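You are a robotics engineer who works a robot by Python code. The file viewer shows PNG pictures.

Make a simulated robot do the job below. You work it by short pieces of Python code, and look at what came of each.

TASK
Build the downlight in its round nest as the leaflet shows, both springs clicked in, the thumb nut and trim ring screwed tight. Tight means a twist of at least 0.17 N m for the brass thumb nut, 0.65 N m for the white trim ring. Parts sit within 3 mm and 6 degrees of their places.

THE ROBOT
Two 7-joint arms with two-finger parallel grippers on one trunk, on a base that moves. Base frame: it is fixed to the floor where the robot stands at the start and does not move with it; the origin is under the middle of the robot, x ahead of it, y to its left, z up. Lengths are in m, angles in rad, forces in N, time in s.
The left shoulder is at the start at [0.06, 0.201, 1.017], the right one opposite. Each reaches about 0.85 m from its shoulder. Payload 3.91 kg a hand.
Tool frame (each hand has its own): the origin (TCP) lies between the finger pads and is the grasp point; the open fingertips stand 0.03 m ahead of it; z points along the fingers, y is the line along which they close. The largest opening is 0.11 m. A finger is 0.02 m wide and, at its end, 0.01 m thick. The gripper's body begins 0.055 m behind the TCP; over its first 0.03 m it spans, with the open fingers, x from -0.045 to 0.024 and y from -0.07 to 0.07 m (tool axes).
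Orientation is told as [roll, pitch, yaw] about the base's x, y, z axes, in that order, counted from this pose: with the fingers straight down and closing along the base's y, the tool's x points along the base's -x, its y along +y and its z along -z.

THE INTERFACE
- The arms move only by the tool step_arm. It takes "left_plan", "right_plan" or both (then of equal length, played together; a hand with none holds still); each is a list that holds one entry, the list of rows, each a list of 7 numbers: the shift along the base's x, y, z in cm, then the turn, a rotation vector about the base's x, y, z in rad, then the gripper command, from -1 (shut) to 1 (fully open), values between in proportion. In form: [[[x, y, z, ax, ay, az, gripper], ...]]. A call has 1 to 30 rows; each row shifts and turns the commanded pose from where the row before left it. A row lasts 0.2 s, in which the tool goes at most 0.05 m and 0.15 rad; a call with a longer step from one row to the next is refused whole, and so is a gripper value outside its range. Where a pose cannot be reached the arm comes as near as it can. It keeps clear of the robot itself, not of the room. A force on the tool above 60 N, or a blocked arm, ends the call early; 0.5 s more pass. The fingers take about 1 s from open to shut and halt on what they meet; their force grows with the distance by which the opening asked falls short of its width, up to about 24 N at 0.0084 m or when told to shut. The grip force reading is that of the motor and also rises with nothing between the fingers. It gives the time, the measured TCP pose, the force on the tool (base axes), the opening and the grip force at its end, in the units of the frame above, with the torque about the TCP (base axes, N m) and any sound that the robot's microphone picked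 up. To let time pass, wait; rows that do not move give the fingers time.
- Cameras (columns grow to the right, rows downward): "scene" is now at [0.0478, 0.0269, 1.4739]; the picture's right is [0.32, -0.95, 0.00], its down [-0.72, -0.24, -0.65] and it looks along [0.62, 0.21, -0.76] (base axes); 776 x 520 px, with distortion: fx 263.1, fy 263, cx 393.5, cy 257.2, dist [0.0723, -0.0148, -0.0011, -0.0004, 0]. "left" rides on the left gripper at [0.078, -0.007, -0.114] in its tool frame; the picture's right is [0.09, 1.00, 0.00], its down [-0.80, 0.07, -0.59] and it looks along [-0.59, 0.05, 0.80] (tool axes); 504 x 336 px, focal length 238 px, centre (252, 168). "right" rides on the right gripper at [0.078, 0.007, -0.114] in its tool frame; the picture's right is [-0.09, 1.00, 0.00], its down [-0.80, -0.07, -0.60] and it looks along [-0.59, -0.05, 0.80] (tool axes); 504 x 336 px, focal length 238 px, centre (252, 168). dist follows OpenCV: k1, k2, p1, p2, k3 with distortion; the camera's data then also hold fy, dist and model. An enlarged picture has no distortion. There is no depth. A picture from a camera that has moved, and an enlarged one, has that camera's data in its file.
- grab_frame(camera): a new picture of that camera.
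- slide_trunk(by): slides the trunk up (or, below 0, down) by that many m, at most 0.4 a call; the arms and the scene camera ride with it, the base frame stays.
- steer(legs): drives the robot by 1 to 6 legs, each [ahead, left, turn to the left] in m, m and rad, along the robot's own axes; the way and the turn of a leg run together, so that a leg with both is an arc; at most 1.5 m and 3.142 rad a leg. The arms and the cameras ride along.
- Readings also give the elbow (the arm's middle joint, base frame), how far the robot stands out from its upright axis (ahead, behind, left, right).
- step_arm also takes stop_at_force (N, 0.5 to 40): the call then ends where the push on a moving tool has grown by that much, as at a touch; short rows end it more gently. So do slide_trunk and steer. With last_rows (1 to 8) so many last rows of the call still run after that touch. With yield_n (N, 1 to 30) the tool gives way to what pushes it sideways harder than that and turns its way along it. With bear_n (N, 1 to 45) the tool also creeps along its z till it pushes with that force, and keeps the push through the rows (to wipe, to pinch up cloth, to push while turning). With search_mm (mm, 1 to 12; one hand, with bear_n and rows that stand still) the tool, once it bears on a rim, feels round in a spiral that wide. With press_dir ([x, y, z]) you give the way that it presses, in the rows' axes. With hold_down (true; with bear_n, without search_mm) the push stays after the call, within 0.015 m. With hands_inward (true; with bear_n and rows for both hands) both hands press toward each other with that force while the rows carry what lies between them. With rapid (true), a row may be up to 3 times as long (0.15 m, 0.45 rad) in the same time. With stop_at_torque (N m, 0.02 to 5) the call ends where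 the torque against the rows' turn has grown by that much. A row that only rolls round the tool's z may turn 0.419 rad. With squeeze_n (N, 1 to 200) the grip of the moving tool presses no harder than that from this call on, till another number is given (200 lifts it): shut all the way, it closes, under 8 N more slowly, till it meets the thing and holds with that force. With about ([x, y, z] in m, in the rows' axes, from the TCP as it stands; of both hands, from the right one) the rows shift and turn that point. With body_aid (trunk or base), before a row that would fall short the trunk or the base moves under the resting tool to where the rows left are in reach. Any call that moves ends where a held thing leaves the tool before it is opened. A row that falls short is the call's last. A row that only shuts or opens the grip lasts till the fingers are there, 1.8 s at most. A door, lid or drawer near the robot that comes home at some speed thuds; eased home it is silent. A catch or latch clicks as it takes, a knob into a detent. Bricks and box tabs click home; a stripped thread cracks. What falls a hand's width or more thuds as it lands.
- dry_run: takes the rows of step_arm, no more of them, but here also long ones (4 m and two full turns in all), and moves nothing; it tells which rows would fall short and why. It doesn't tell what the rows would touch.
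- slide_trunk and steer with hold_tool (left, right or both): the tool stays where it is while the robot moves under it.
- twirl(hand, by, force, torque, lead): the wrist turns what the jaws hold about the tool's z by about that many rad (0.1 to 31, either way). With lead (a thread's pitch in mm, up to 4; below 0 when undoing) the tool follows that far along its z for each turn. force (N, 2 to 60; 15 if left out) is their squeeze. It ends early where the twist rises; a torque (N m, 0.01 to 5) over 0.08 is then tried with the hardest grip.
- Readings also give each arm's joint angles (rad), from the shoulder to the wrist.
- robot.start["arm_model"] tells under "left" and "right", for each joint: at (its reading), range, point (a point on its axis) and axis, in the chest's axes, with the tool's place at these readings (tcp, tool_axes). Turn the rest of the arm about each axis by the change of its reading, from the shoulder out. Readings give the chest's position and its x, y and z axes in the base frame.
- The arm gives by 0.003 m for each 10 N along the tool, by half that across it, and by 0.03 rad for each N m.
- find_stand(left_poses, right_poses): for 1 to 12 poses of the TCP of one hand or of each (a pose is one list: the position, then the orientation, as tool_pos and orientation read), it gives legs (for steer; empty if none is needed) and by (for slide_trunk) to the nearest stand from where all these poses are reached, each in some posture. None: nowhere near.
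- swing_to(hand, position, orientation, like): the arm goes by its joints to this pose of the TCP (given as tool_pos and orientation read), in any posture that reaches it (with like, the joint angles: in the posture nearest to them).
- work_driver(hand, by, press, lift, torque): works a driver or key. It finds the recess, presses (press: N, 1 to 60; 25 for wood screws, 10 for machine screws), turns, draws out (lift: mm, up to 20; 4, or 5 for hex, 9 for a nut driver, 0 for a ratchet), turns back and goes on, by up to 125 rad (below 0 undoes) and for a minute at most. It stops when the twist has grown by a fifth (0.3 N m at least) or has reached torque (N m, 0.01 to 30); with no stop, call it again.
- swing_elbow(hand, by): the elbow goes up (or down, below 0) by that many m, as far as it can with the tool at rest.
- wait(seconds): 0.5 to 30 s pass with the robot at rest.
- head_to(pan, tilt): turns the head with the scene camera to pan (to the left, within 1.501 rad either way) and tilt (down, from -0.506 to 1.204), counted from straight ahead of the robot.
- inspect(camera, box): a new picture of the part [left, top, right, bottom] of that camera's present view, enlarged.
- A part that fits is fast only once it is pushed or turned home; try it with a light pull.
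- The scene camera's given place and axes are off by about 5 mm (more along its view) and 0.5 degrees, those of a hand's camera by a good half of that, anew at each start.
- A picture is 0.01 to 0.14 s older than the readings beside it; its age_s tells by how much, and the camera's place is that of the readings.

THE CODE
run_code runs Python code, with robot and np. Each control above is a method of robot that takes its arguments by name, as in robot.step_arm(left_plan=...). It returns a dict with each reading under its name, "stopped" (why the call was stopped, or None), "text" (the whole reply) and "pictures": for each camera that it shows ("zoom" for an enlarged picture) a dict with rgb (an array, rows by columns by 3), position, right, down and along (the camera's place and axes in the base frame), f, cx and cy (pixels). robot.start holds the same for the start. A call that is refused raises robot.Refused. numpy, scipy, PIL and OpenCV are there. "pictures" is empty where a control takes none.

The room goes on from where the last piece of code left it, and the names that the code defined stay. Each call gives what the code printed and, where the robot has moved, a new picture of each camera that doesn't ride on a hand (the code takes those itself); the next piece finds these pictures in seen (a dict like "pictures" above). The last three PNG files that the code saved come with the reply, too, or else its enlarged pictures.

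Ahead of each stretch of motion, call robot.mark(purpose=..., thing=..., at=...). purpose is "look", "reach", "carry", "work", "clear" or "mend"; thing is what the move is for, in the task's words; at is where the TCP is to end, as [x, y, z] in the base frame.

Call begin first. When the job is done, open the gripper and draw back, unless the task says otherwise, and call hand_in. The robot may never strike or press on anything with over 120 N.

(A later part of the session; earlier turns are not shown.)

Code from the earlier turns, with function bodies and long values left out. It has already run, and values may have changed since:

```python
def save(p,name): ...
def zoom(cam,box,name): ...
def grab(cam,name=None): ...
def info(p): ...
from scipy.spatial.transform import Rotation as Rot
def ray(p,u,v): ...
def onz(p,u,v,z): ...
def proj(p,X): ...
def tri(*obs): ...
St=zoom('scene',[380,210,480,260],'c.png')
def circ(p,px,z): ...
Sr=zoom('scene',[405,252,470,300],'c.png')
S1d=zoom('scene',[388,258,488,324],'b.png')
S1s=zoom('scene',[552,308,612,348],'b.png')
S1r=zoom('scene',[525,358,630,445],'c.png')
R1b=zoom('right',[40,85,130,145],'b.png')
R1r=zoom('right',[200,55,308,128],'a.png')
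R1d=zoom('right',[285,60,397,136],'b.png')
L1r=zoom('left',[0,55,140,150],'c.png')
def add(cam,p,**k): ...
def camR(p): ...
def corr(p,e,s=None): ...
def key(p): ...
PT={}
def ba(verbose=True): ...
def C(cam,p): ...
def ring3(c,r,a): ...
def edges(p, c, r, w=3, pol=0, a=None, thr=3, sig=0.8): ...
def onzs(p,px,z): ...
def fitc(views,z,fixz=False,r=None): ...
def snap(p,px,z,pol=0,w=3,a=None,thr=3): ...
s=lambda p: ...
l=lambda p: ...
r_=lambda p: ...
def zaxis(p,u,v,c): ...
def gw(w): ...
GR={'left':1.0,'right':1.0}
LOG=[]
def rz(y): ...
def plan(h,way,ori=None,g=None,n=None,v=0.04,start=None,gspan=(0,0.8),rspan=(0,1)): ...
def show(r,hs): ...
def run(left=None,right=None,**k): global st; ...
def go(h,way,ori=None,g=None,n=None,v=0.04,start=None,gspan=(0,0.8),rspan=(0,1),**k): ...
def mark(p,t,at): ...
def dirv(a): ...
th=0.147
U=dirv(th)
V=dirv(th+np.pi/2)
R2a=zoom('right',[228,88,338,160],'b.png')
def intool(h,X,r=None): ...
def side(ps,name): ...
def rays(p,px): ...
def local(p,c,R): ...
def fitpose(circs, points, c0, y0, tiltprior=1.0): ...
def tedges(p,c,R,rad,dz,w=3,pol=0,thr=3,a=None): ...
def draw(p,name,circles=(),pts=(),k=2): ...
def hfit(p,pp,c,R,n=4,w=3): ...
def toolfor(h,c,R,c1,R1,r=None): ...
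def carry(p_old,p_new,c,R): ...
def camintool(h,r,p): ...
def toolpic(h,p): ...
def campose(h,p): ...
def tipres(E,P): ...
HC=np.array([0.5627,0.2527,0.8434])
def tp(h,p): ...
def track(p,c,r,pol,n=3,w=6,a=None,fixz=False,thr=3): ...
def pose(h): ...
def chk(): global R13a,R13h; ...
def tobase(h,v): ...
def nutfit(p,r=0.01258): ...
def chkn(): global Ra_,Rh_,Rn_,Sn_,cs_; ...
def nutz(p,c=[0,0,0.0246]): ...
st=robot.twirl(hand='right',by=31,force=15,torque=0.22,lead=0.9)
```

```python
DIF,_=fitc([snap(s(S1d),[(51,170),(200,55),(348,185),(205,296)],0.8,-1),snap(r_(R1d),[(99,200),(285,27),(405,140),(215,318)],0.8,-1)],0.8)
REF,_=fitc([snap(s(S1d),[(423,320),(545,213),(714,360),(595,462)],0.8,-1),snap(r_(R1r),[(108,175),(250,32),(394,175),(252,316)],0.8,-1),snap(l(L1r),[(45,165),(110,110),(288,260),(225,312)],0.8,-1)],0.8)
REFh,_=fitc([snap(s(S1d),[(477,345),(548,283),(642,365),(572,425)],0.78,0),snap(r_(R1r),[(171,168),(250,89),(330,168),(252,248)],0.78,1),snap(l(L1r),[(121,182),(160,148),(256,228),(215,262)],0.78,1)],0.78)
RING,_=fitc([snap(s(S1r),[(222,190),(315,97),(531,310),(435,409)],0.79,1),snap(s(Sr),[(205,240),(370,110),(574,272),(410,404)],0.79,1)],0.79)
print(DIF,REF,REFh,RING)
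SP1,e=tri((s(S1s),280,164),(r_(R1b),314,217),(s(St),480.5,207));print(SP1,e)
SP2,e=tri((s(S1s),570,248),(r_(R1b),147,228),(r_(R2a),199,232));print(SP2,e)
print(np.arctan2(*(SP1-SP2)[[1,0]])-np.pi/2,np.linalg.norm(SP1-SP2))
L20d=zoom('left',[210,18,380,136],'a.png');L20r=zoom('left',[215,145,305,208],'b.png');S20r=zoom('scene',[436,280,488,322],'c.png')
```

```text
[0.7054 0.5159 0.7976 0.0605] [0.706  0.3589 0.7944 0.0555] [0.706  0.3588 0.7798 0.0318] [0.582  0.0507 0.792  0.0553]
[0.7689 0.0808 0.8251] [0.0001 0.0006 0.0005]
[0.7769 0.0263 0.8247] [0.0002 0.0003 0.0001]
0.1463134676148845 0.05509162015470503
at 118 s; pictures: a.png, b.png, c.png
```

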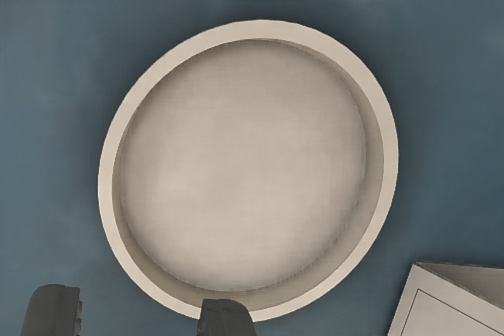

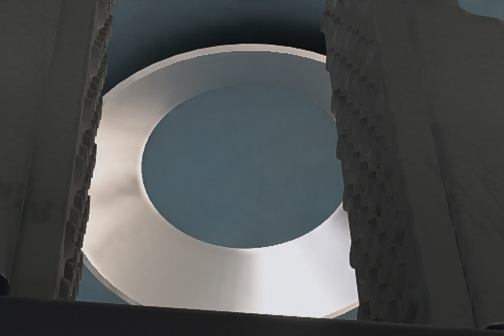

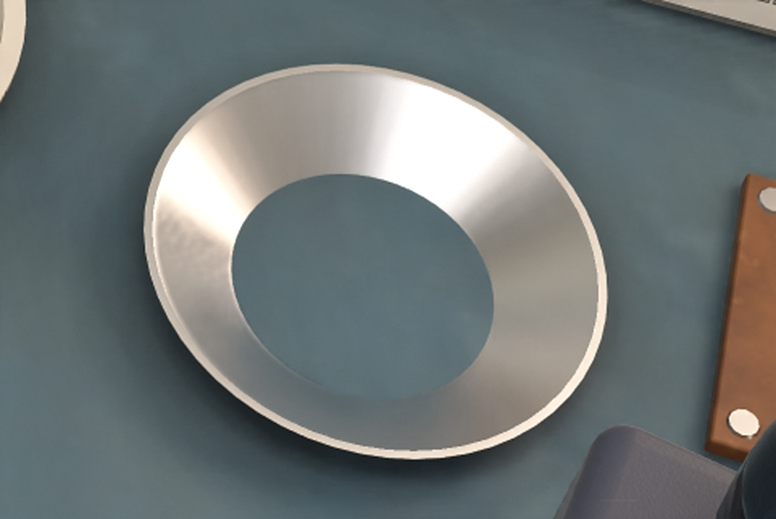

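```python
ym=th-np.pi/2
p0,_=pose('right')
TR=np.r_[SP1[:2],0.888]+0.0045*V
pr=plan('right',[p0+[0,0,0.03],p0+[0.012,-0.01,0.052],[0.68,0.15,0.915],TR],ym,gw(0.036),v=0.032,rspan=(0.12,1))
TL=np.r_[REF[:2],0.85]-0.030*V
pl=plan('left',[TL],ym,1.0,n=len(pr))
print(len(pr),robot.dry_run(left_plan=[pl],right_plan=[pr])['text'])
mark('reach','reflector',np.r_[REF[:2],0.8205]-0.022*V)
run(left=pl,right=pr)
L21=grab('left');L21r=zoom('left',[150,0,360,160],'d.png');side([L21,L21r],'a.png')
print('refl in tool',intool('left',REF[:3]),track(tp('left',L21r),intool('left',REF[:3]),0.0555,-1,w=6))
S21=zoom('scene',[455,335,520,380],'b.png');R21=grab('right','c.png')
```

```text
15 every row is in reach
t 121.9 stopped: None
  left pos [0.71   0.3303 0.8496] ori [ 0.     0.004 -1.424] F [0.2, -1.0, -0.2] M [0.0, 0.01, 0.03] w 0.1097 gf 0.1
  right pos [0.7686 0.0854 0.8875] ori [-0.002  0.    -1.422] F [0.4, 0.0, -0.1] M [0.03, 0.02, 0.01] w 0.0357 gf 0.1
  > left joints allow a turn about the tool's z of: [2.443, -4.538]
  > right joints allow a turn about the tool's z of: [2.269, -4.887]
refl in tool [0.0287 0.0002 0.0553] (array([0.0292, 0.0012, 0.0557]), 0.007, 92)
at 122 s; pictures: scene, a.png, b.png, c.png
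```

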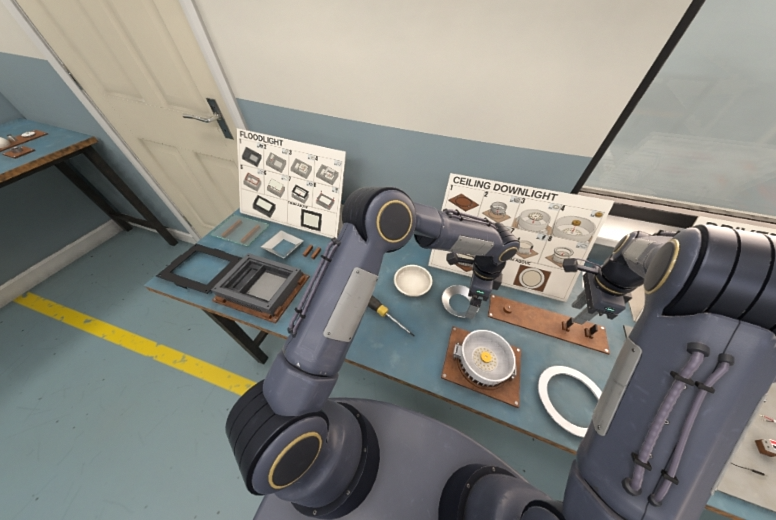

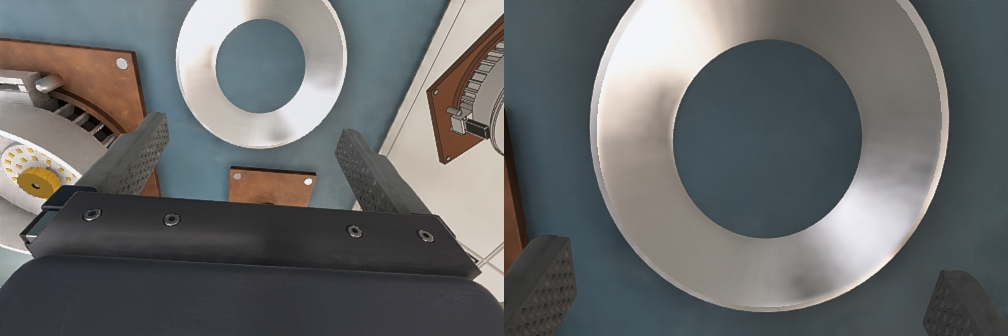

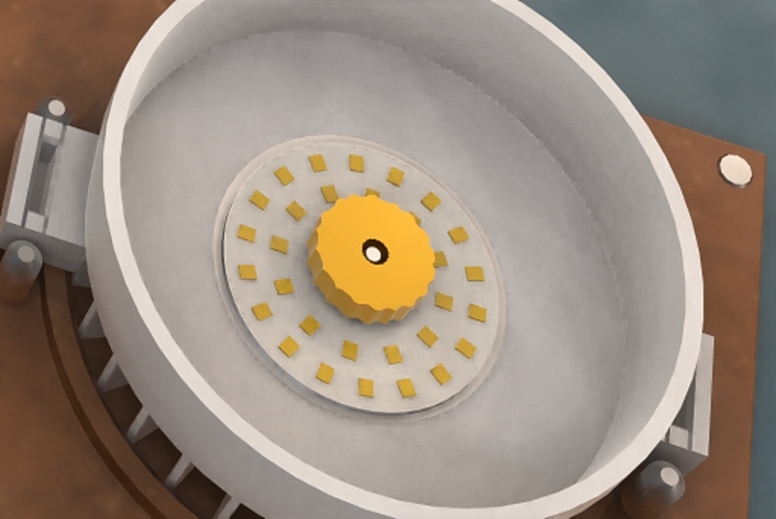

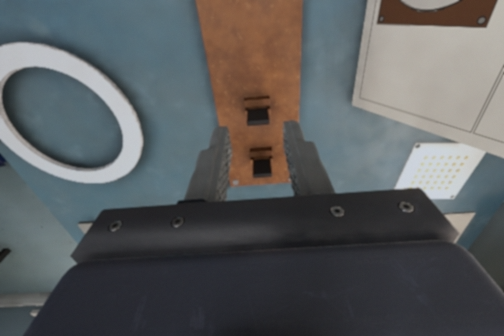

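```python
zn=zoom('left',[0,155,75,205],'b.png')
cr=np.array([0.0292,0.0012,0.0557])
p0,o0=pose('left')
d=tobase('left',cr-[0.0275,0,0.0255]);print(d)
go('left',[p0+d],ym,v=0.012,start=(p0,o0))
def chkr(c):
    global Lr_
    Lr_=zoom('left',[135,0,385,175],'a.png')
    a=track(tp('left',Lr_),np.array(c),0.0555,-1,w=6);b=track(tp('left',Lr_),a[0]+[0,0,0.0147],0.0318,0,w=4);print('refl in tool',a,b);return a[0]
cr=chkr([0.0275,0,0.0255])
```

```text
[ 0.0009  0.002  -0.0302]
t 122.9 stopped: None
  left pos [0.7121 0.3331 0.8187] ori [ 0.002 -0.004 -1.423] F [-0.1, 0.3, 0.2] M [-0.01, -0.01, 0.04] w 0.1097 gf 0.1
  > left joints allow a turn about the tool's z of: [2.443, -4.538]
refl in tool (array([ 0.0274, -0.001 ,  0.0267]), 0.007, 95) (array([ 0.0275, -0.001 ,  0.0409]), 0.006, 120)
at 123 s; pictures: scene, b.png, a.png
```

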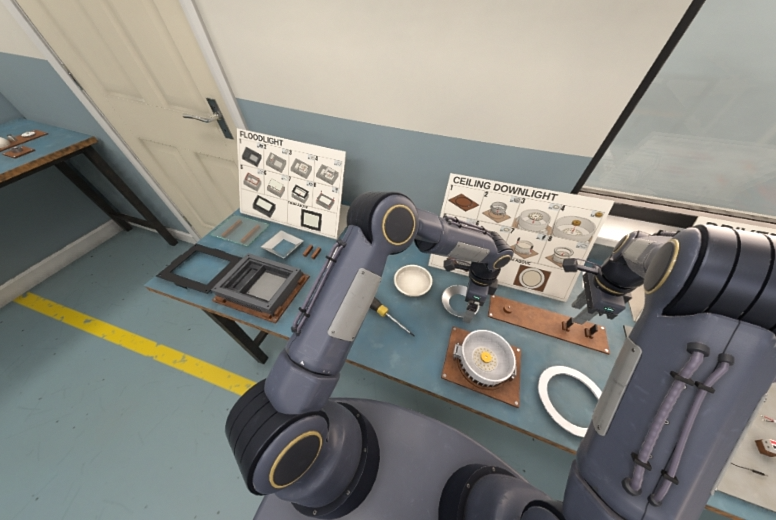

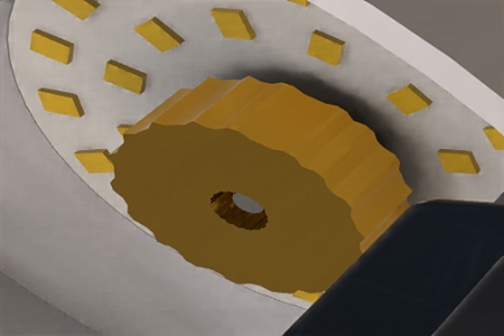

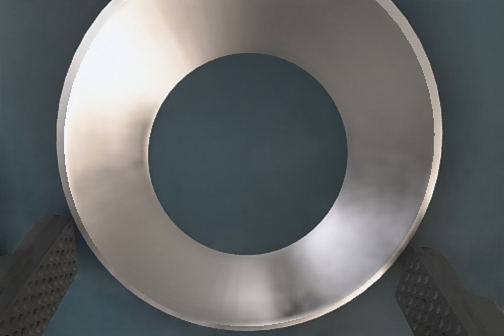

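```python
d=tobase('left',cr-[0.021,0,0.0250])*100
run(left=[[*(d/3),0,0,0,1.0]]*3+[[0,0,0,0,0,0,1.0]])
cr=chkr([0.021,0,0.025]);La=Lr_
run(left=[[0,0,0,0,0,0,-1]],squeeze_n=9)
cr=chkr(cr);side([La,Lr_],'a.png');zoom('scene',[436,280,500,325],'b.png');
```

```text
t 124.2 stopped: None
  left pos [0.7105 0.3389 0.818 ] ori [ 0.004 -0.004 -1.423] F [1.0, -0.3, -0.6] M [-0.02, -0.01, 0.01] w 0.1097 gf 0.1
  > left joints allow a turn about the tool's z of: [2.443, -4.538]
refl in tool (array([ 0.021 , -0.0006,  0.0233]), 0.006, 81) (array([ 0.0211, -0.0007,  0.0376]), 0.013, 120)
t 125.5 stopped: None
  left pos [0.7102 0.3392 0.8183] ori [-0.005  0.    -1.426] F [-0.1, 1.0, -0.4] M [0.0, 0.03, -0.03] w 0.107 gf 7.2
  > left_mean force: [-0.14, 0.09, 0.19]
  > right_mean force: [0.0, -0.21, 0.2]
  > left joints allow a turn about the tool's z of: [2.443, -4.538]
refl in tool (array([ 0.021 , -0.0003,  0.0234]), 0.012, 81) (array([ 0.0211, -0.0004,  0.0377]), 0.001, 120)
at 125 s; pictures: scene, a.png, b.png
```

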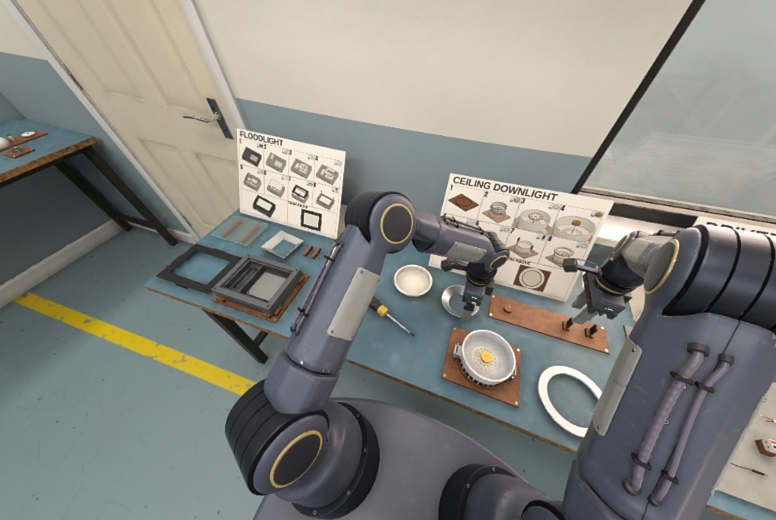

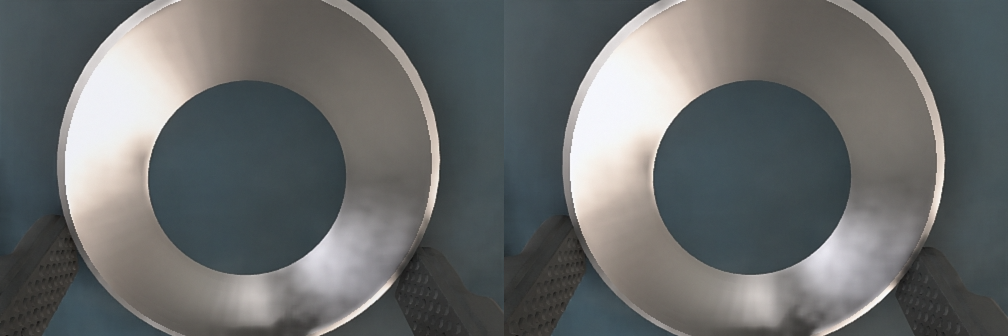

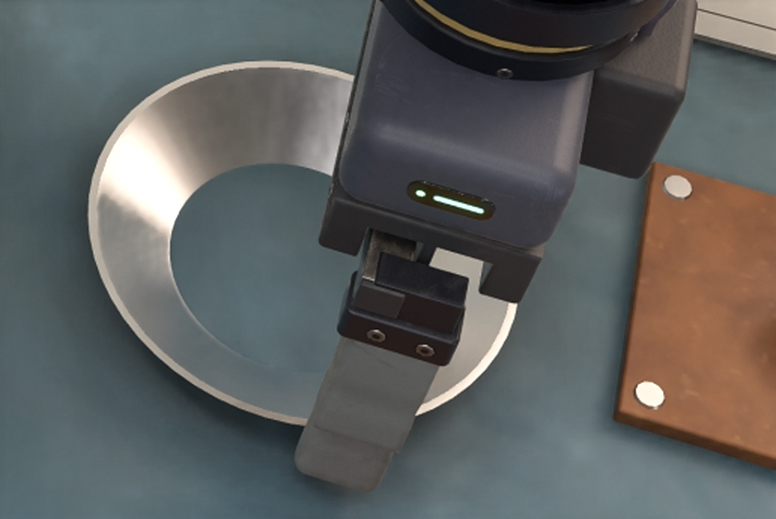

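```python
mark('carry','reflector',np.r_[HC[:2],0.874]-0.021*V)
run(left=[[0,0,z,0,0,0,-1] for z in (0.3,0.6,0.8,0.8)])
def rfit(p,c,R=None,n=3):
    R=R or Rot.identity()
    for i in range(n):
        w=8 if i==0 else 3
        cs=[(p,tedges(p,c,R,0.0555,0,w,0 if i else -1),0.0555,0),(p,tedges(p,c,R,0.0318,0.0143,w,0),0.0318,0.0143)]
        c,R=fitpose([x for x in cs if len(x[1])],[],c,0)
    return c,R
La=Lr_;Lr_=zoom('left',[135,0,385,175],'a.png');side([La,Lr_],'a.png');rfit(tp('left',Lr_),cr);zoom('scene',[436,270,500,320],'b.png');
```

```text
t 126.8 stopped: None
  left pos [0.708  0.3376 0.8436] ori [-0.006 -0.002 -1.426] F [-1.1, 0.9, 0.3] M [0.01, 0.01, 0.0] w 0.107 gf 7.4
  > left joints allow a turn about the tool's z of: [2.443, -4.538]
pose [ 0.0212 -0.0003  0.0238 -0.0003 -0.0112 -0.0003] med 0.217 last []
pose [ 0.0211 -0.0004  0.0234 -0.0012  0.0016  0.0002] med 0.123 last []
pose [ 0.0211 -0.0004  0.0234 -0.001   0.0012  0.0008] med 0.017 last []
at 127 s; pictures: scene, a.png, b.png
```

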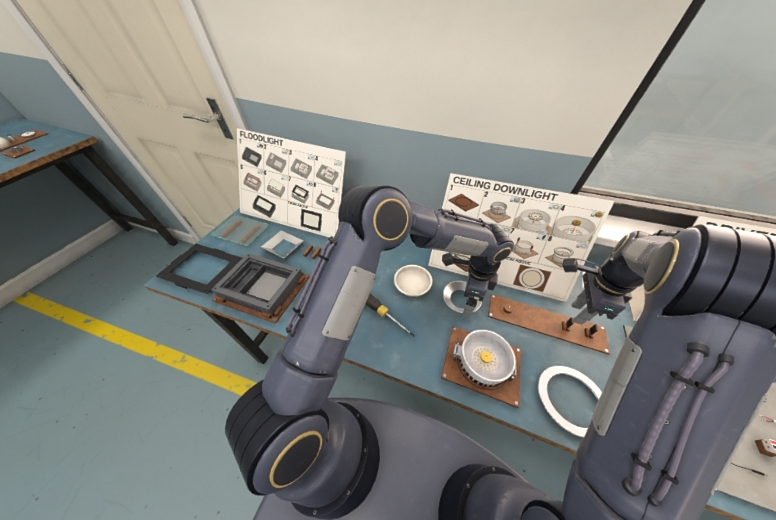

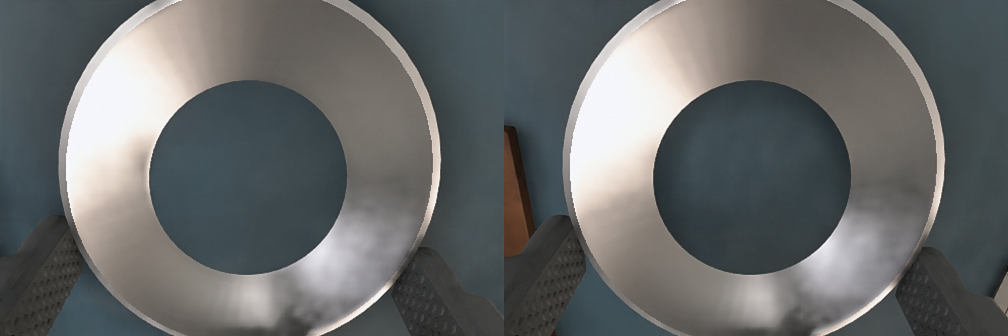

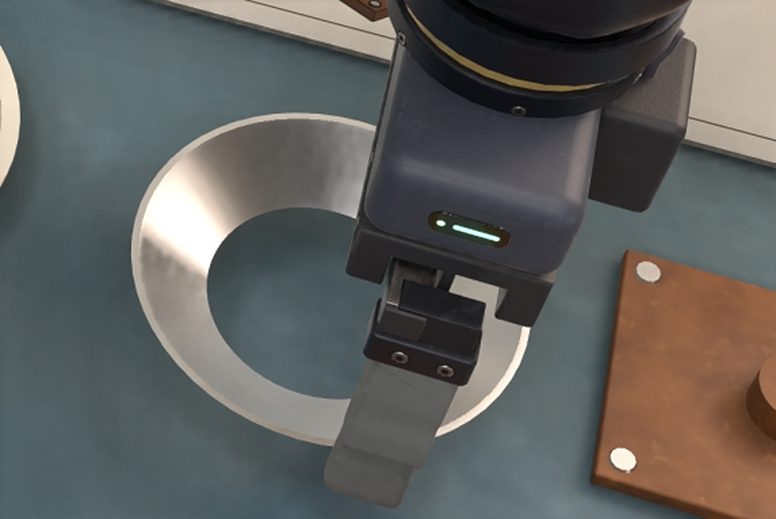

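```python
p0,o0=pose('left')
T=np.r_[HC[:2],0.881]-0.0211*V+0.0004*U
go('left',[p0+[-0.012,-0.009,0.04],[0.64,0.287,0.905],T+[0.012,0.009,0.016],T],ym,v=0.022,start=(p0,o0))
def chkh(h,name='a.png'):
    global Ph_
    Ph_=zoom(h,[110,0,410,200],name)
    ch=intool(h,HC);a=track(tp(h,Ph_),ch,0.0609,-1,w=5);print('rim',ch,a)
    return a[0]
chh=chkh('left')
Lr_=zoom('left',[135,0,385,175],'d.png');c,R=rfit(tp('left',Lr_),cr)
Ln2=zoom('left',[200,40,320,120],'d.png');side([Ph_,Ln2],'a.png')
S22=zoom('scene',[435,322,555,410],'b.png')
```

```text
t 130.3 stopped: None
  left pos [0.5661 0.2318 0.8799] ori [ 0.007  0.002 -1.423] F [0.5, 0.2, -0.4] M [0.01, 0.01, 0.01] w 0.107 gf 7.4
  > left joints allow a turn about the tool's z of: [2.967, -4.363]
rim [ 0.0211 -0.0005  0.0365] (array([ 0.0205, -0.0002,  0.0359]), 0.071, 63)
pose [ 0.0212 -0.0003  0.024  -0.0045 -0.0136  0.0023] med 0.281 last []
pose [ 0.0211 -0.0004  0.0234 -0.0002  0.002   0.0002] med 0.18 last []
pose [ 0.021  -0.0004  0.0234 -0.0005  0.0031  0.0003] med 0.153 last []
at 130 s; pictures: scene, d.png, a.png, b.png
```

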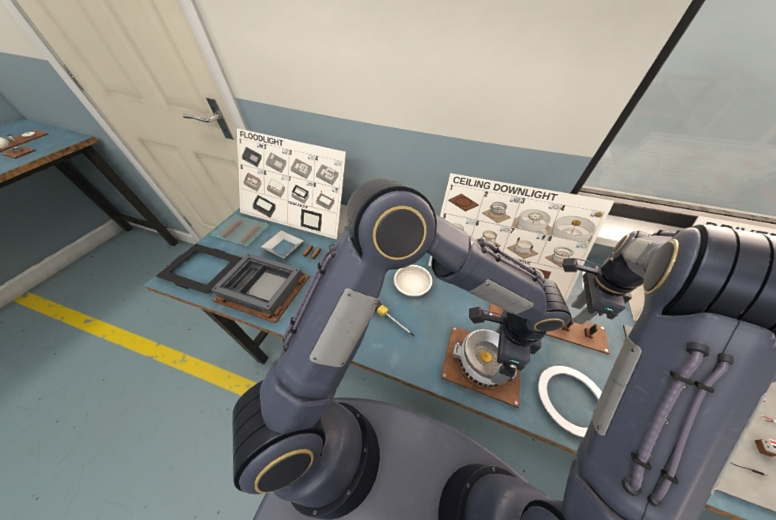

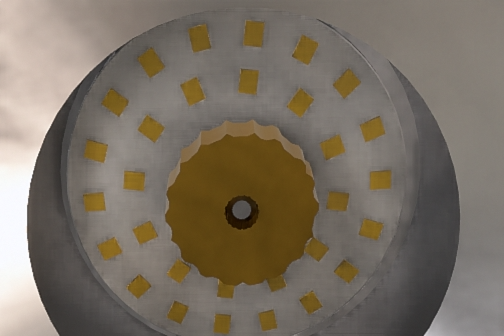

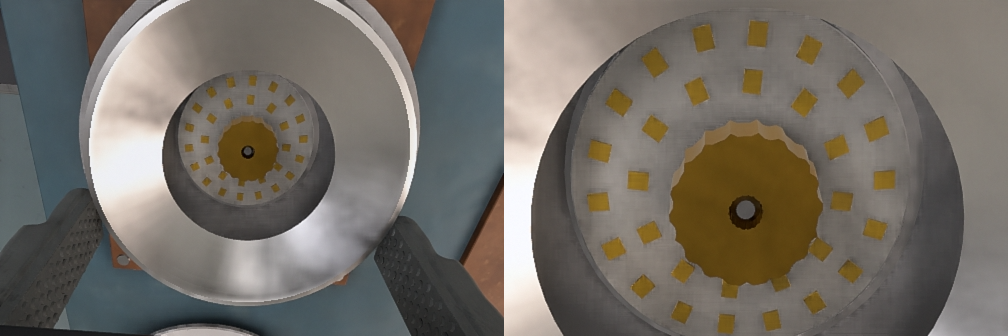

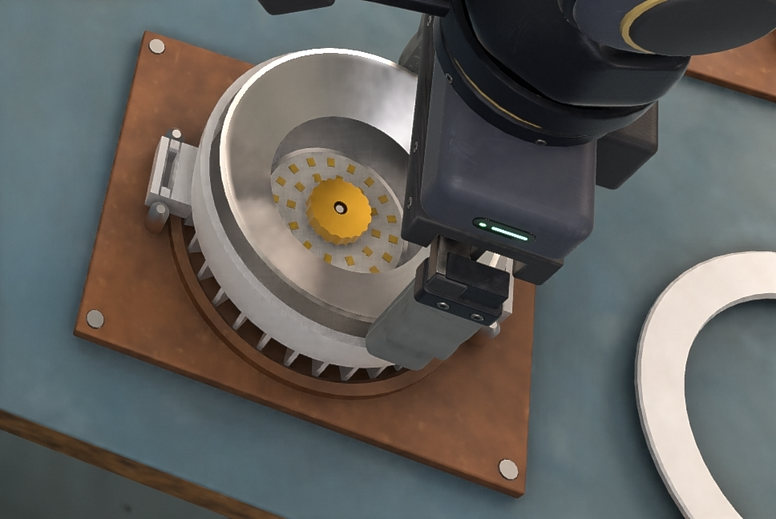

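```python
stud=onz(tp('left',Ln2),241.5,210,0.0563);print(stud)
assert np.linalg.norm(stud[:2]-[0.0211,-0.0004])<0.0012
d=tobase('left',[-0.0004,0.0001,0])*100
run(left=[[d[0],d[1],-0.2,0,0,0,-1],[0,0,-0.2,0,0,0,-1],[0,0,-0.1,0,0,0,-1],[0,0,-0.05,0,0,0,-1]],stop_at_force=3)
chh=chkh('left','d.png');Pa=Ph_
assert np.linalg.norm(chh[:2]-[0.0211,-0.0004])<0.0014
run(left=[[0,0,0,0,0,0,1]]*2)
chh=chkh('left','d.png');side([Pa,Ph_],'a.png');S23=zoom('scene',[445,325,530,390],'b.png')
```

```text
[ 0.0204 -0.      0.0563]
t 131.4 stopped: None
  left pos [0.5675 0.2312 0.8736] ori [ 0.007  0.002 -1.421] F [0.4, -0.1, 0.3] M [0.0, 0.02, -0.01] w 0.107 gf 7.2
  > left joints allow a turn about the tool's z of: [2.967, -4.363]
rim [ 0.0219 -0.0017  0.0302] (array([ 0.0213, -0.0016,  0.0313]), 0.101, 76)
t 132.3 stopped: None
  left pos [0.5677 0.2311 0.8733] ori [ 0.005  0.002 -1.422] F [0.4, -0.1, 0.0] M [-0.02, -0.02, 0.01] w 0.11 gf 0.0
  > left_mean force: [0.08, -0.01, -0.17]
  > right_mean force: [-0.09, 0.01, 0.11]
  > left joints allow a turn about the tool's z of: [2.967, -4.363]
rim [ 0.022  -0.0019  0.0299] (array([ 0.0218, -0.002 ,  0.0311]), 0.063, 90)
at 132 s; pictures: scene, d.png, a.png, b.png
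```

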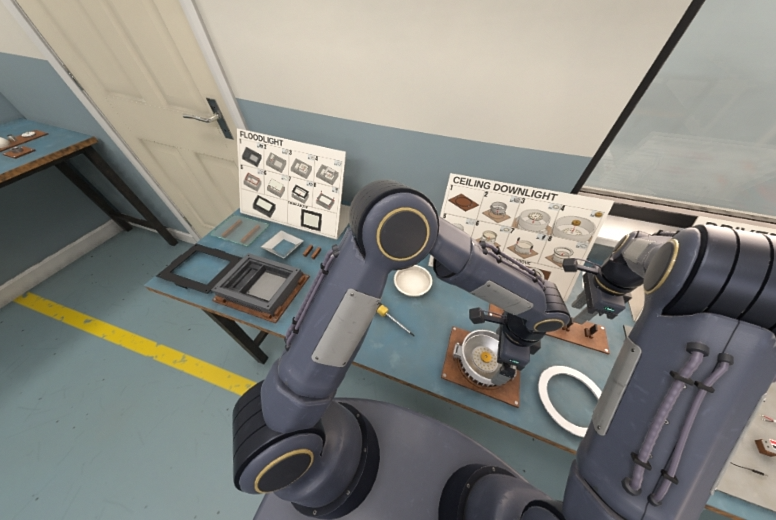

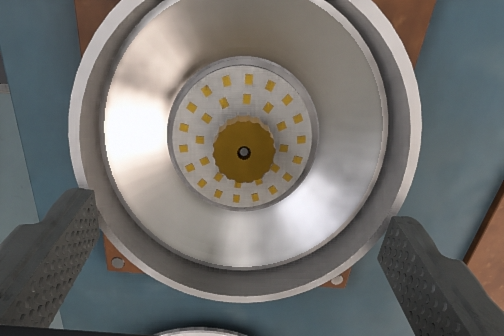

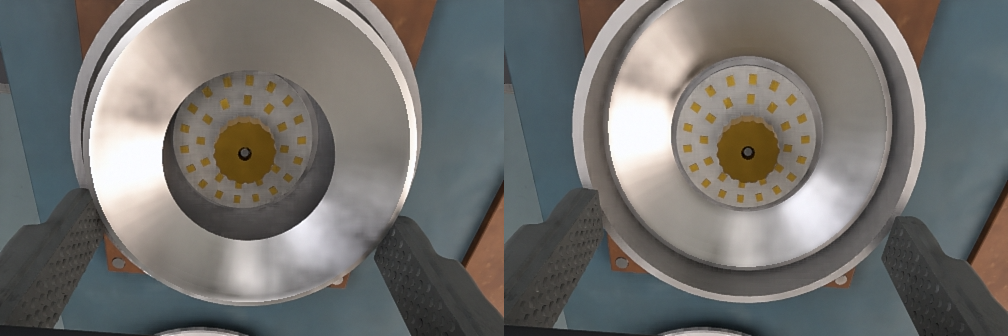

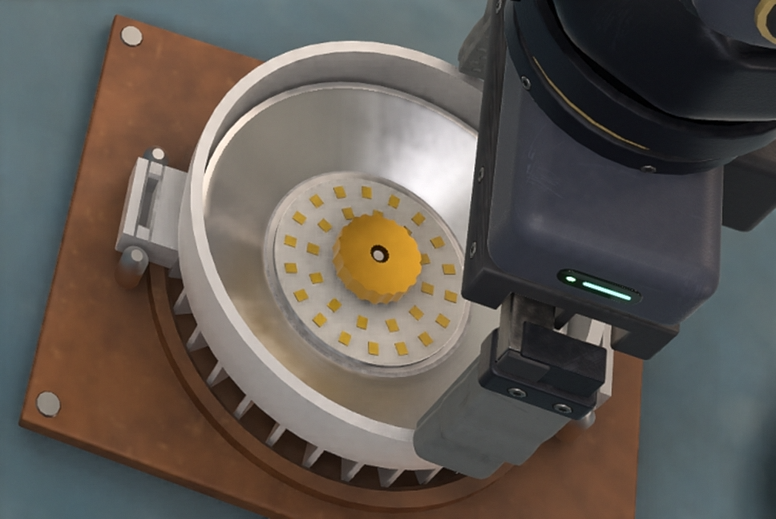

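```python
q=tp('left',Ph_)
a=snap(q,[(105,130),(387,135),(245,267),(150,25),(350,35)],0.048,-1);print('refl top',fitc([a],0.048,r=0.0555))
b=snap(q,[(167,130),(319,135),(243,56),(243,211)],0.063,0);print('refl hole',fitc([b],0.063,r=0.0318))
c,R=rfit(q,fitc([a],0.048,r=0.0555)[0][:3]);print(c-chh)
assert abs(c[2]-chh[2]-0.018)<0.0025
print('diff floor',[fitc([(s(S1d),[(195,94),(130,106),(90,135),(260,110),(305,152)])],z,True) for z in (0.7815,0.783)])
T=np.r_[DIF[:2],0.845]
mark('reach','diffuser',np.r_[DIF[:2],0.817])
p0,o0=pose('left')
go('left',[p0+[0.002,0.004,0.018],[0.63,0.37,0.90],T+[-0.008,-0.016,0.02],T],ym,gw(0.07),v=0.035,start=(p0,o0),gspan=(0.2,0.8))
Ld=zoom('left',[130,15,400,205],'a.png')
cd=intool('left',DIF[:3]);print(cd,track(tp('left',Ld),cd,0.0605,-1,w=5),track(tp('left',Ld),cd,0.0548,1,w=5))
S24=zoom('scene',[445,325,530,390],'b.png')
```

```text
refl top (array([ 0.0195, -0.0022,  0.055 ,  0.0555]), 0.074)
refl hole (array([ 0.0219, -0.0024,  0.0628,  0.0318]), 0.047)
pose [ 0.0206 -0.0015  0.0516 -0.0114  0.0227  0.0024] med 1.706 last []
pose [ 0.0211 -0.0013  0.0521 -0.0082 -0.0053 -0.0021] med 1.012 last []
pose [ 0.0213 -0.0014  0.0522 -0.0148 -0.016   0.0008] med 1.047 last []
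[-0.0004  0.0006  0.0211]
Traceback (most recent call last):
  File "code58", line 5, in <module>
    assert abs(c[2]-chh[2]-0.018)<0.0025
           ^^^^^^^^^^^^^^^^^^^^^^^^^^^^^
AssertionError
at 132 s; pictures: none, as the robot has not moved
```

```python
I=Rot.identity()
print(fitc([a],0.048,True))
print('inner top edge when held',fitc([snap(tp('left',La),[(66,165),(433,165),(140,35),(360,35),(130,295),(370,295)],0.0234,0)],0.0234,True))
c0=np.array([0.0219,-0.0023,0.0485])
draw(q,'a.png',[(c0,I,0.0555,0),(c0,I,0.0318,0.0143),(chh,I,0.0573,0)])
draw(s(S23),'b.png',[(HC,I,0.0555,-0.0175),(HC,I,0.0318,-0.032),(HC,I,0.0609,0)],k=1)
```

```text
(array([ 0.0219, -0.0024,  0.048 ,  0.0531]), 0.071)
inner top edge when held (array([0.0162, 0.0071, 0.0234, 0.0446]), 0.078)
at 132 s; pictures: a.png, b.png
```

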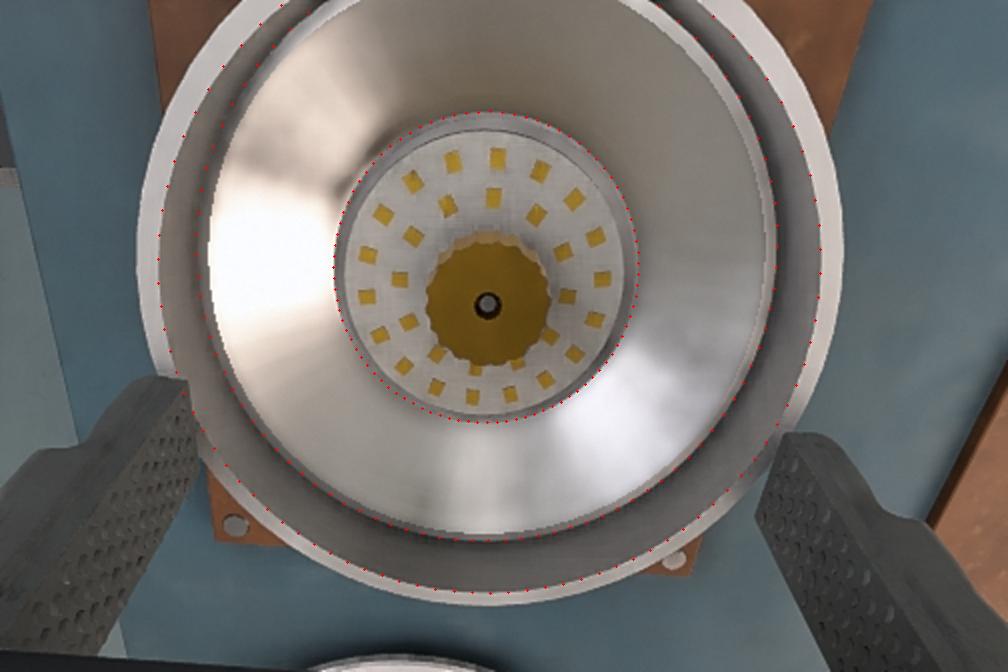

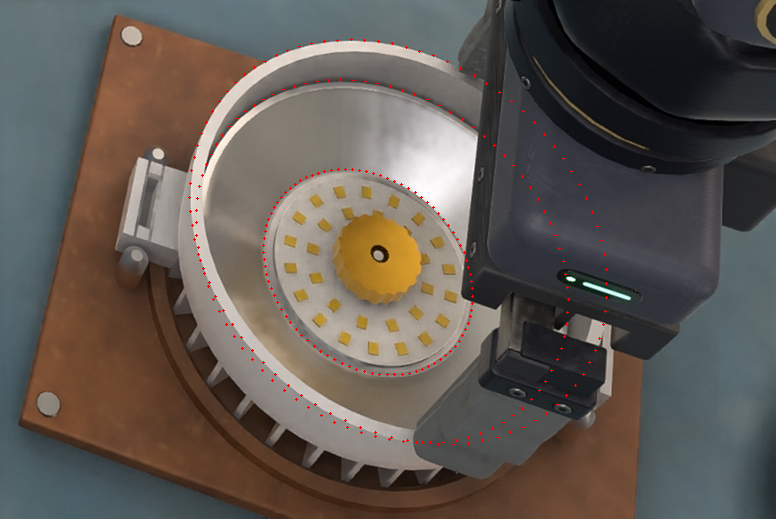

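```python
T=np.r_[DIF[:2],0.842]
mark('reach','diffuser',np.r_[DIF[:2],0.817])
p0,o0=pose('left')
go('left',[p0+[0.002,0.004,0.018],[0.63,0.37,0.90],T+[-0.008,-0.016,0.02],T],ym,gw(0.07),v=0.035,start=(p0,o0),gspan=(0.2,0.8))
Ld=zoom('left',[130,15,400,205],'a.png')
cd=intool('left',DIF[:3]);print(cd,track(tp('left',Ld),cd,0.0605,-1,w=5),track(tp('left',Ld),cd,0.0548,1,w=5))
S24=zoom('scene',[445,325,530,390],'b.png')
```

```text
t 136.6 stopped: None
  left pos [0.7052 0.5188 0.8429] ori [-0.001 -0.006 -1.425] F [-1.1, 0.2, -0.3] M [-0.04, -0.02, -0.01] w 0.0702 gf 0.1
  > left joints allow a turn about the tool's z of: [2.269, -5.061]
[-0.0026 -0.0002  0.0453] (array([-0.0015,  0.0008,  0.045 ]), 0.068, 102) (array([-0.0015,  0.0008,  0.045 ]), 0.075, 100)
at 137 s; pictures: scene, a.png, b.png
```

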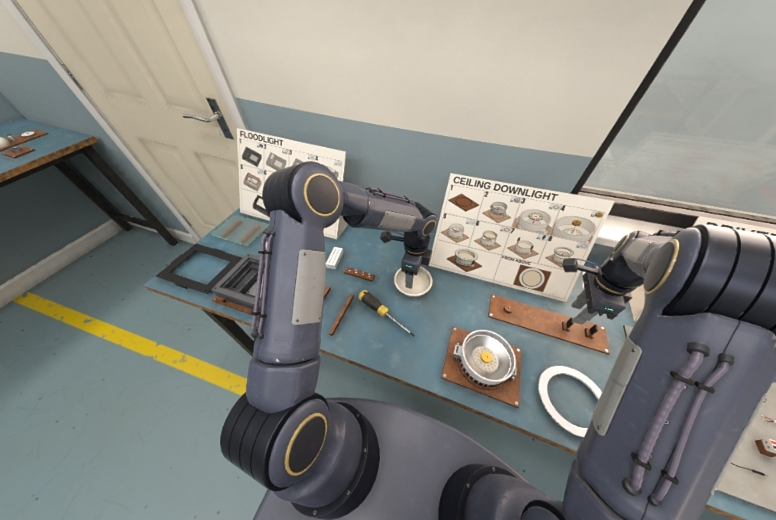

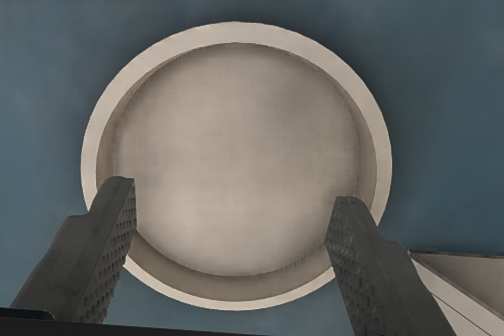

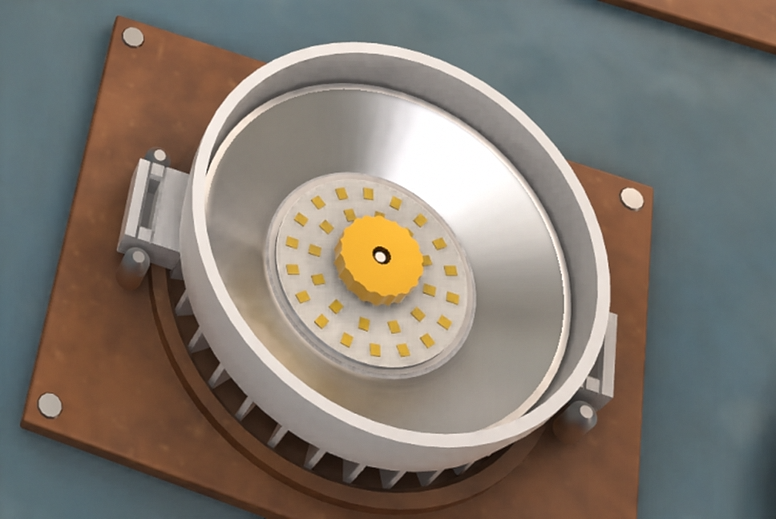

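```python
for dz in (0.014,0.016,0.018): print(dz,fitc([(tp('left',Ld),[(113,165),(358,165),(240,276),(160,253),(320,252)])],0.045+dz,True))
cd=np.array([-0.0015,0.0008,0.045])
p0,o0=pose('left')
d=tobase('left',cd-[0,0,0.018]);print(d)
go('left',[p0+d],None,gw(0.078),v=0.011,start=(p0,o0))
def chkd(c,name='a.png'):
    global Ld
    Ld=zoom('left',[110,25,420,205],name)
    a=track(tp('left',Ld),np.array(c),0.0605,-1,w=5);b=track(tp('left',Ld),a[0],0.0548,1,w=4);print('diff in tool',a,b);return (a[0]+b[0])/2
cd=chkd([0,0,0.018]);La=Ld
run(left=[[0,0,0,0,0,0,gw(0.093)]])
cd=chkd(cd);side([La,Ld],'a.png')
```

```text
0.014 (array([-0.0008,  0.0007,  0.059 ,  0.0512]), 0.092)
0.016 (array([-0.0017,  0.0008,  0.061 ,  0.0518]), 0.091)
0.018 (array([-0.0026,  0.0009,  0.063 ,  0.0525]), 0.09)
[ 0.001  -0.0015 -0.027 ]
t 137.7 stopped: None
  left pos [0.7064 0.5138 0.8159] ori [-0.002 -0.005 -1.424] F [0.4, 0.9, 0.3] M [0.01, 0.02, 0.02] w 0.077 gf 0.1
  > left joints allow a turn about the tool's z of: [2.269, -5.061]
diff in tool (array([0.0025, 0.0005, 0.0199]), 0.068, 88) (array([0.0025, 0.0005, 0.0199]), 0.066, 95)
t 142.9 stopped: None
  left pos [0.7063 0.5138 0.8152] ori [-0.002 -0.005 -1.424] F [-0.3, -0.9, -0.6] M [-0.02, 0.0, 0.03] w 0.0872 gf 0.1
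  > left_mean force: [-0.16, -0.04, -0.22]
  > right_mean force: [-0.05, 0.07, 0.05]
  > left joints allow a turn about the tool's z of: [2.269, -5.061]
diff in tool (array([ 0.0019, -0.0001,  0.0189]), 0.073, 91) (array([ 0.0019, -0.0001,  0.019 ]), 0.071, 89)
at 143 s; pictures: scene, a.png
```

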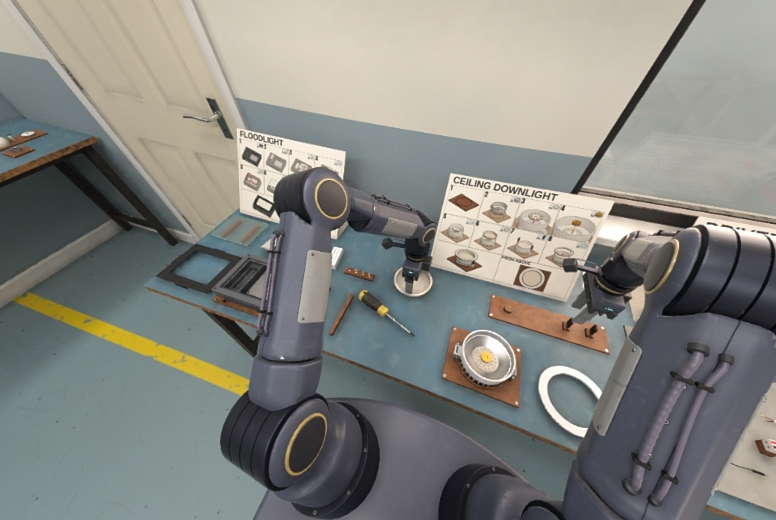

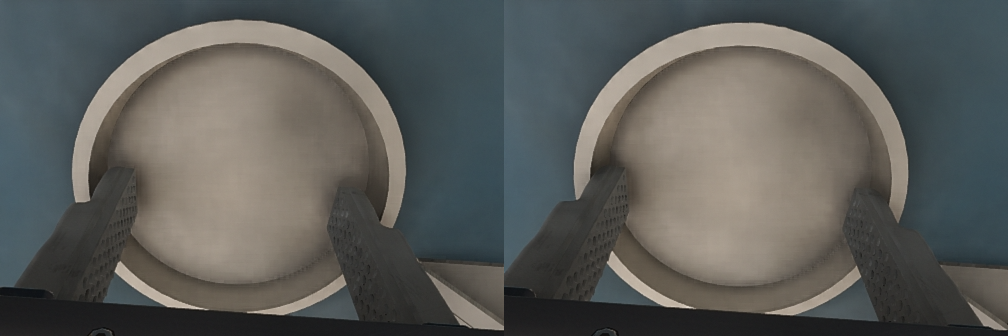

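```python
mark('carry','diffuser',np.r_[HC[:2],0.864])
g=GR['left']
run(left=[[0,0,z,0,0,0,g] for z in (0.3,0.6,0.8,0.8)])
La=Ld;cd2=chkd(cd);side([La,Ld],'a.png');zoom('scene',[385,250,445,305],'b.png');
```

```text
t 144.1 stopped: None
  left pos [0.7052 0.5147 0.8419] ori [-0.002 -0.005 -1.424] F [0.3, -0.4, -0.1] M [0.02, 0.02, 0.0] w 0.0872 gf 0.1
  > left joints allow a turn about the tool's z of: [2.269, -5.061]
diff in tool (array([ 0.0019, -0.0001,  0.019 ]), 0.069, 89) (array([ 0.0019, -0.0001,  0.019 ]), 0.105, 90)
at 144 s; pictures: scene, a.png, b.png
```

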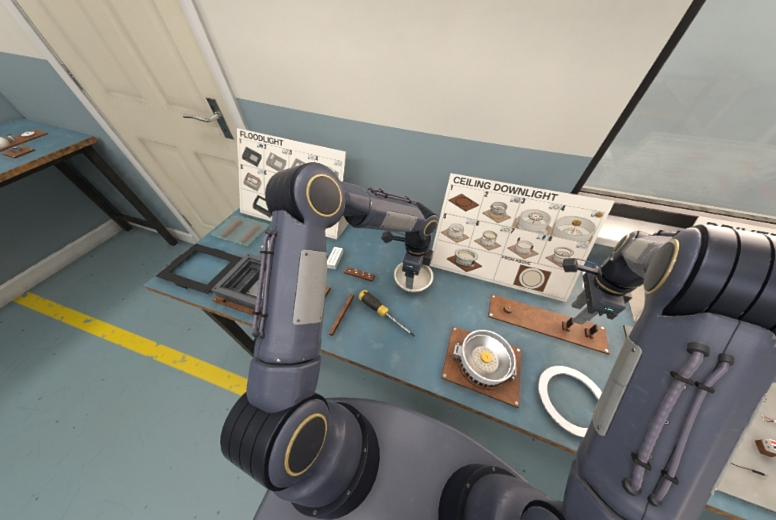

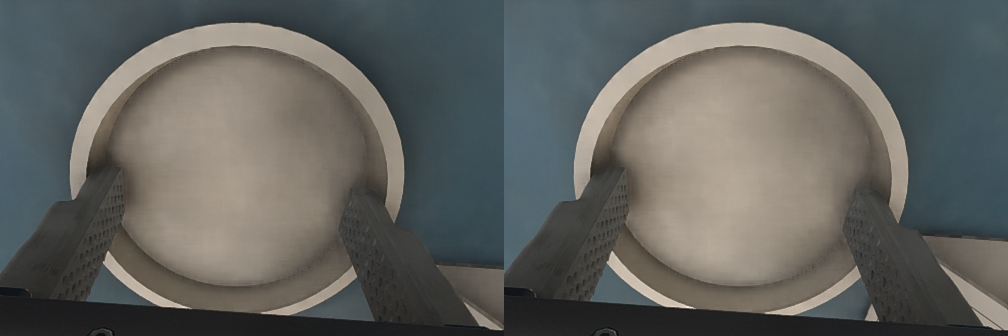

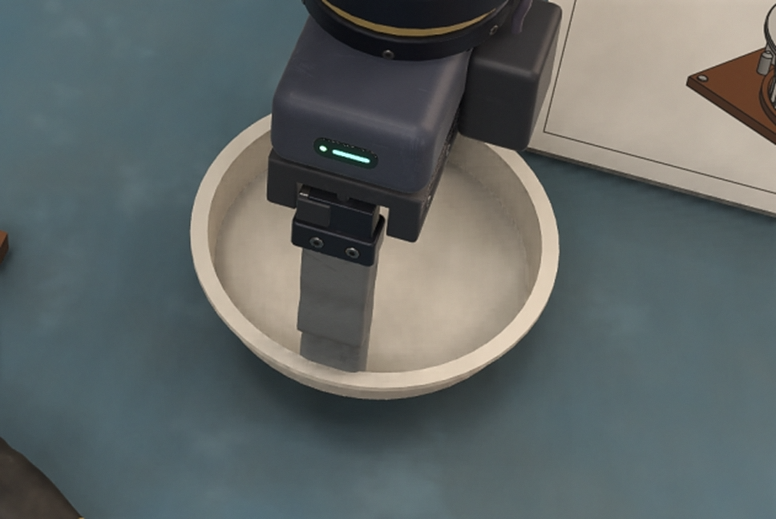

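```python
p0,o0=pose('left')
T=np.r_[HC[:2],0.8835]-0.0019*V
go('left',[p0+[-0.02,-0.035,0.04],[0.62,0.36,0.908],T+[0.008,0.015,0.018],T],ym,v=0.03,start=(p0,o0))
cd2=chkd(cd,'d.png');chh=chkh('left','d.png');Ll=zoom('left',[195,0,295,67],'d.png');side([Ph_,Ll],'a.png');S25=zoom('scene',[445,325,530,390],'b.png')
```

```text
t 147.8 stopped: None
  left pos [0.563  0.2503 0.8831] ori [ 0.005  0.001 -1.423] F [-0.2, 0.3, -0.2] M [0.01, -0.02, -0.04] w 0.0872 gf 0.0
  > left joints allow a turn about the tool's z of: [2.967, -4.538]
diff in tool (array([ 0.0018, -0.0001,  0.019 ]), 0.068, 84) (array([ 0.0018, -0.0001,  0.019 ]), 0.082, 90)
rim [ 0.0024 -0.0001  0.0397] (array([0.0029, 0.0001, 0.0447]), 0.118, 55)
at 148 s; pictures: scene, d.png, a.png, b.png
```

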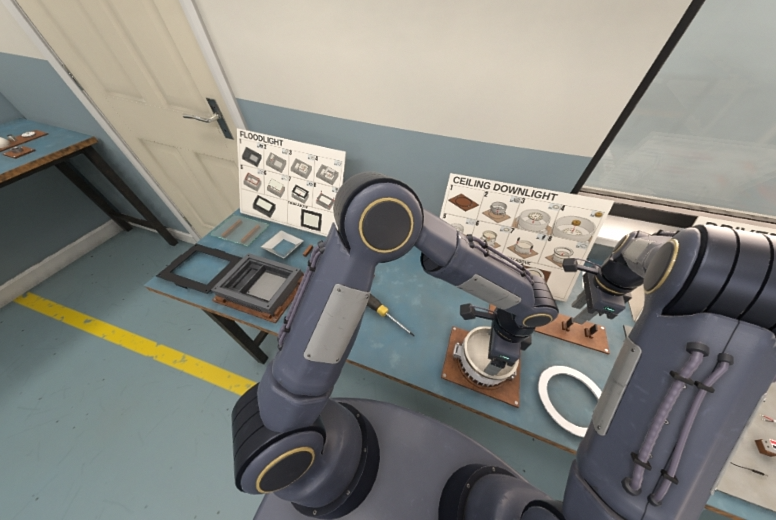

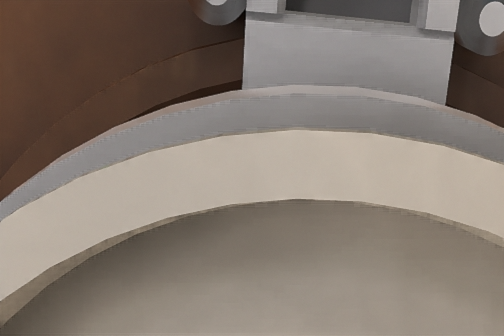

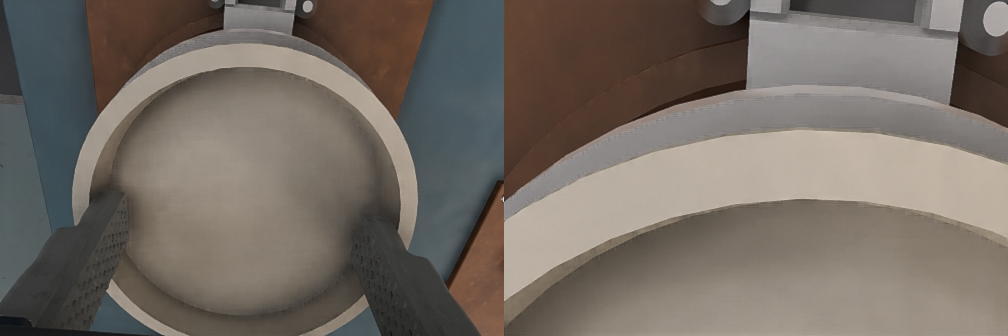

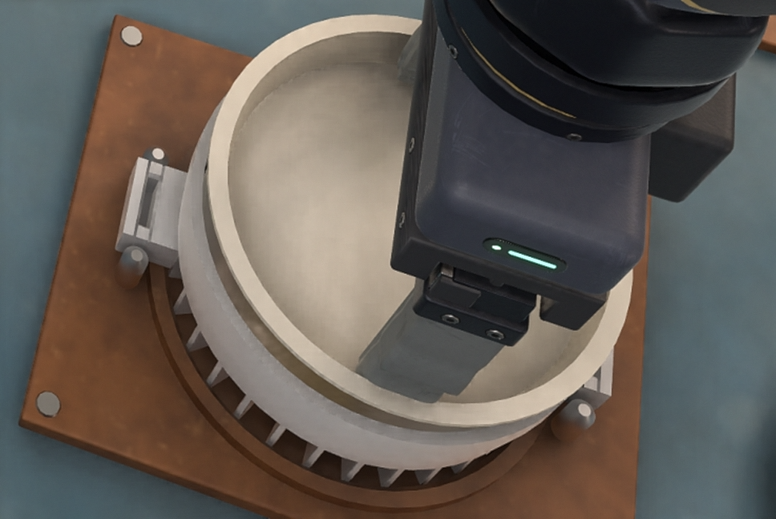

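```python
x,_=fitc([(tp('left',Ll),[(0,217),(150,122),(310,93),(503,132),(230,100),(420,104)])],0.0397,True,r=0.0609);print(x)
print(onz(tp('left',Ll),491,19,0.8831-0.806)-intool('left',PT['pLF']))
e=(x[:2]+[0.0024,-0.0001])/2-[0.0018,-0.0001];assert np.linalg.norm(e)<0.002
d=tobase('left',[e[0],e[1]-0.0004,0])*100
run(left=[[d[0],d[1],-0.3,0,0,0,g]]+[[0,0,-0.4,0,0,0,g]]*3+[[0,0,-0.1,0,0,0,g]]*8,stop_at_force=4)
cd2=chkd(cd,'d.png');chh=chkh('left','d.png');Ll=zoom('left',[195,0,295,67],'d.png');side([Ph_,Ll],'a.png');S25=zoom('scene',[445,325,530,390],'b.png')
```

```text
[0.0025 0.0009 0.0397 0.0609]
[ 0.0003  0.0009 -0.0002]
t 150.0 stopped: stopped in row 9 (left hand): the force on the tool changed by as much as was asked; the commanded pose now lies on the row's line, as far along as the tool got
  left pos [0.5647 0.2498 0.8648] ori [ 0.003  0.001 -1.423] F [-0.5, 0.3, -0.2] M [0.03, 0.04, 0.01] w 0.0872 gf 0.0
  > left joints allow a turn about the tool's z of: [2.967, -4.538]
  > stopped in row 9 (left hand): the force on the tool changed by as much as was asked; the commanded pose now lies on the row's line, as far along as the tool got
diff in tool (array([ 0.0018, -0.0001,  0.0191]), 0.089, 82) (array([ 0.0018, -0.0001,  0.019 ]), 0.129, 92)
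rim [ 0.0031 -0.0016  0.0214] (array([ 0.0028, -0.0006,  0.0192]), 0.172, 64)
at 150 s; pictures: scene, d.png, a.png, b.png
```

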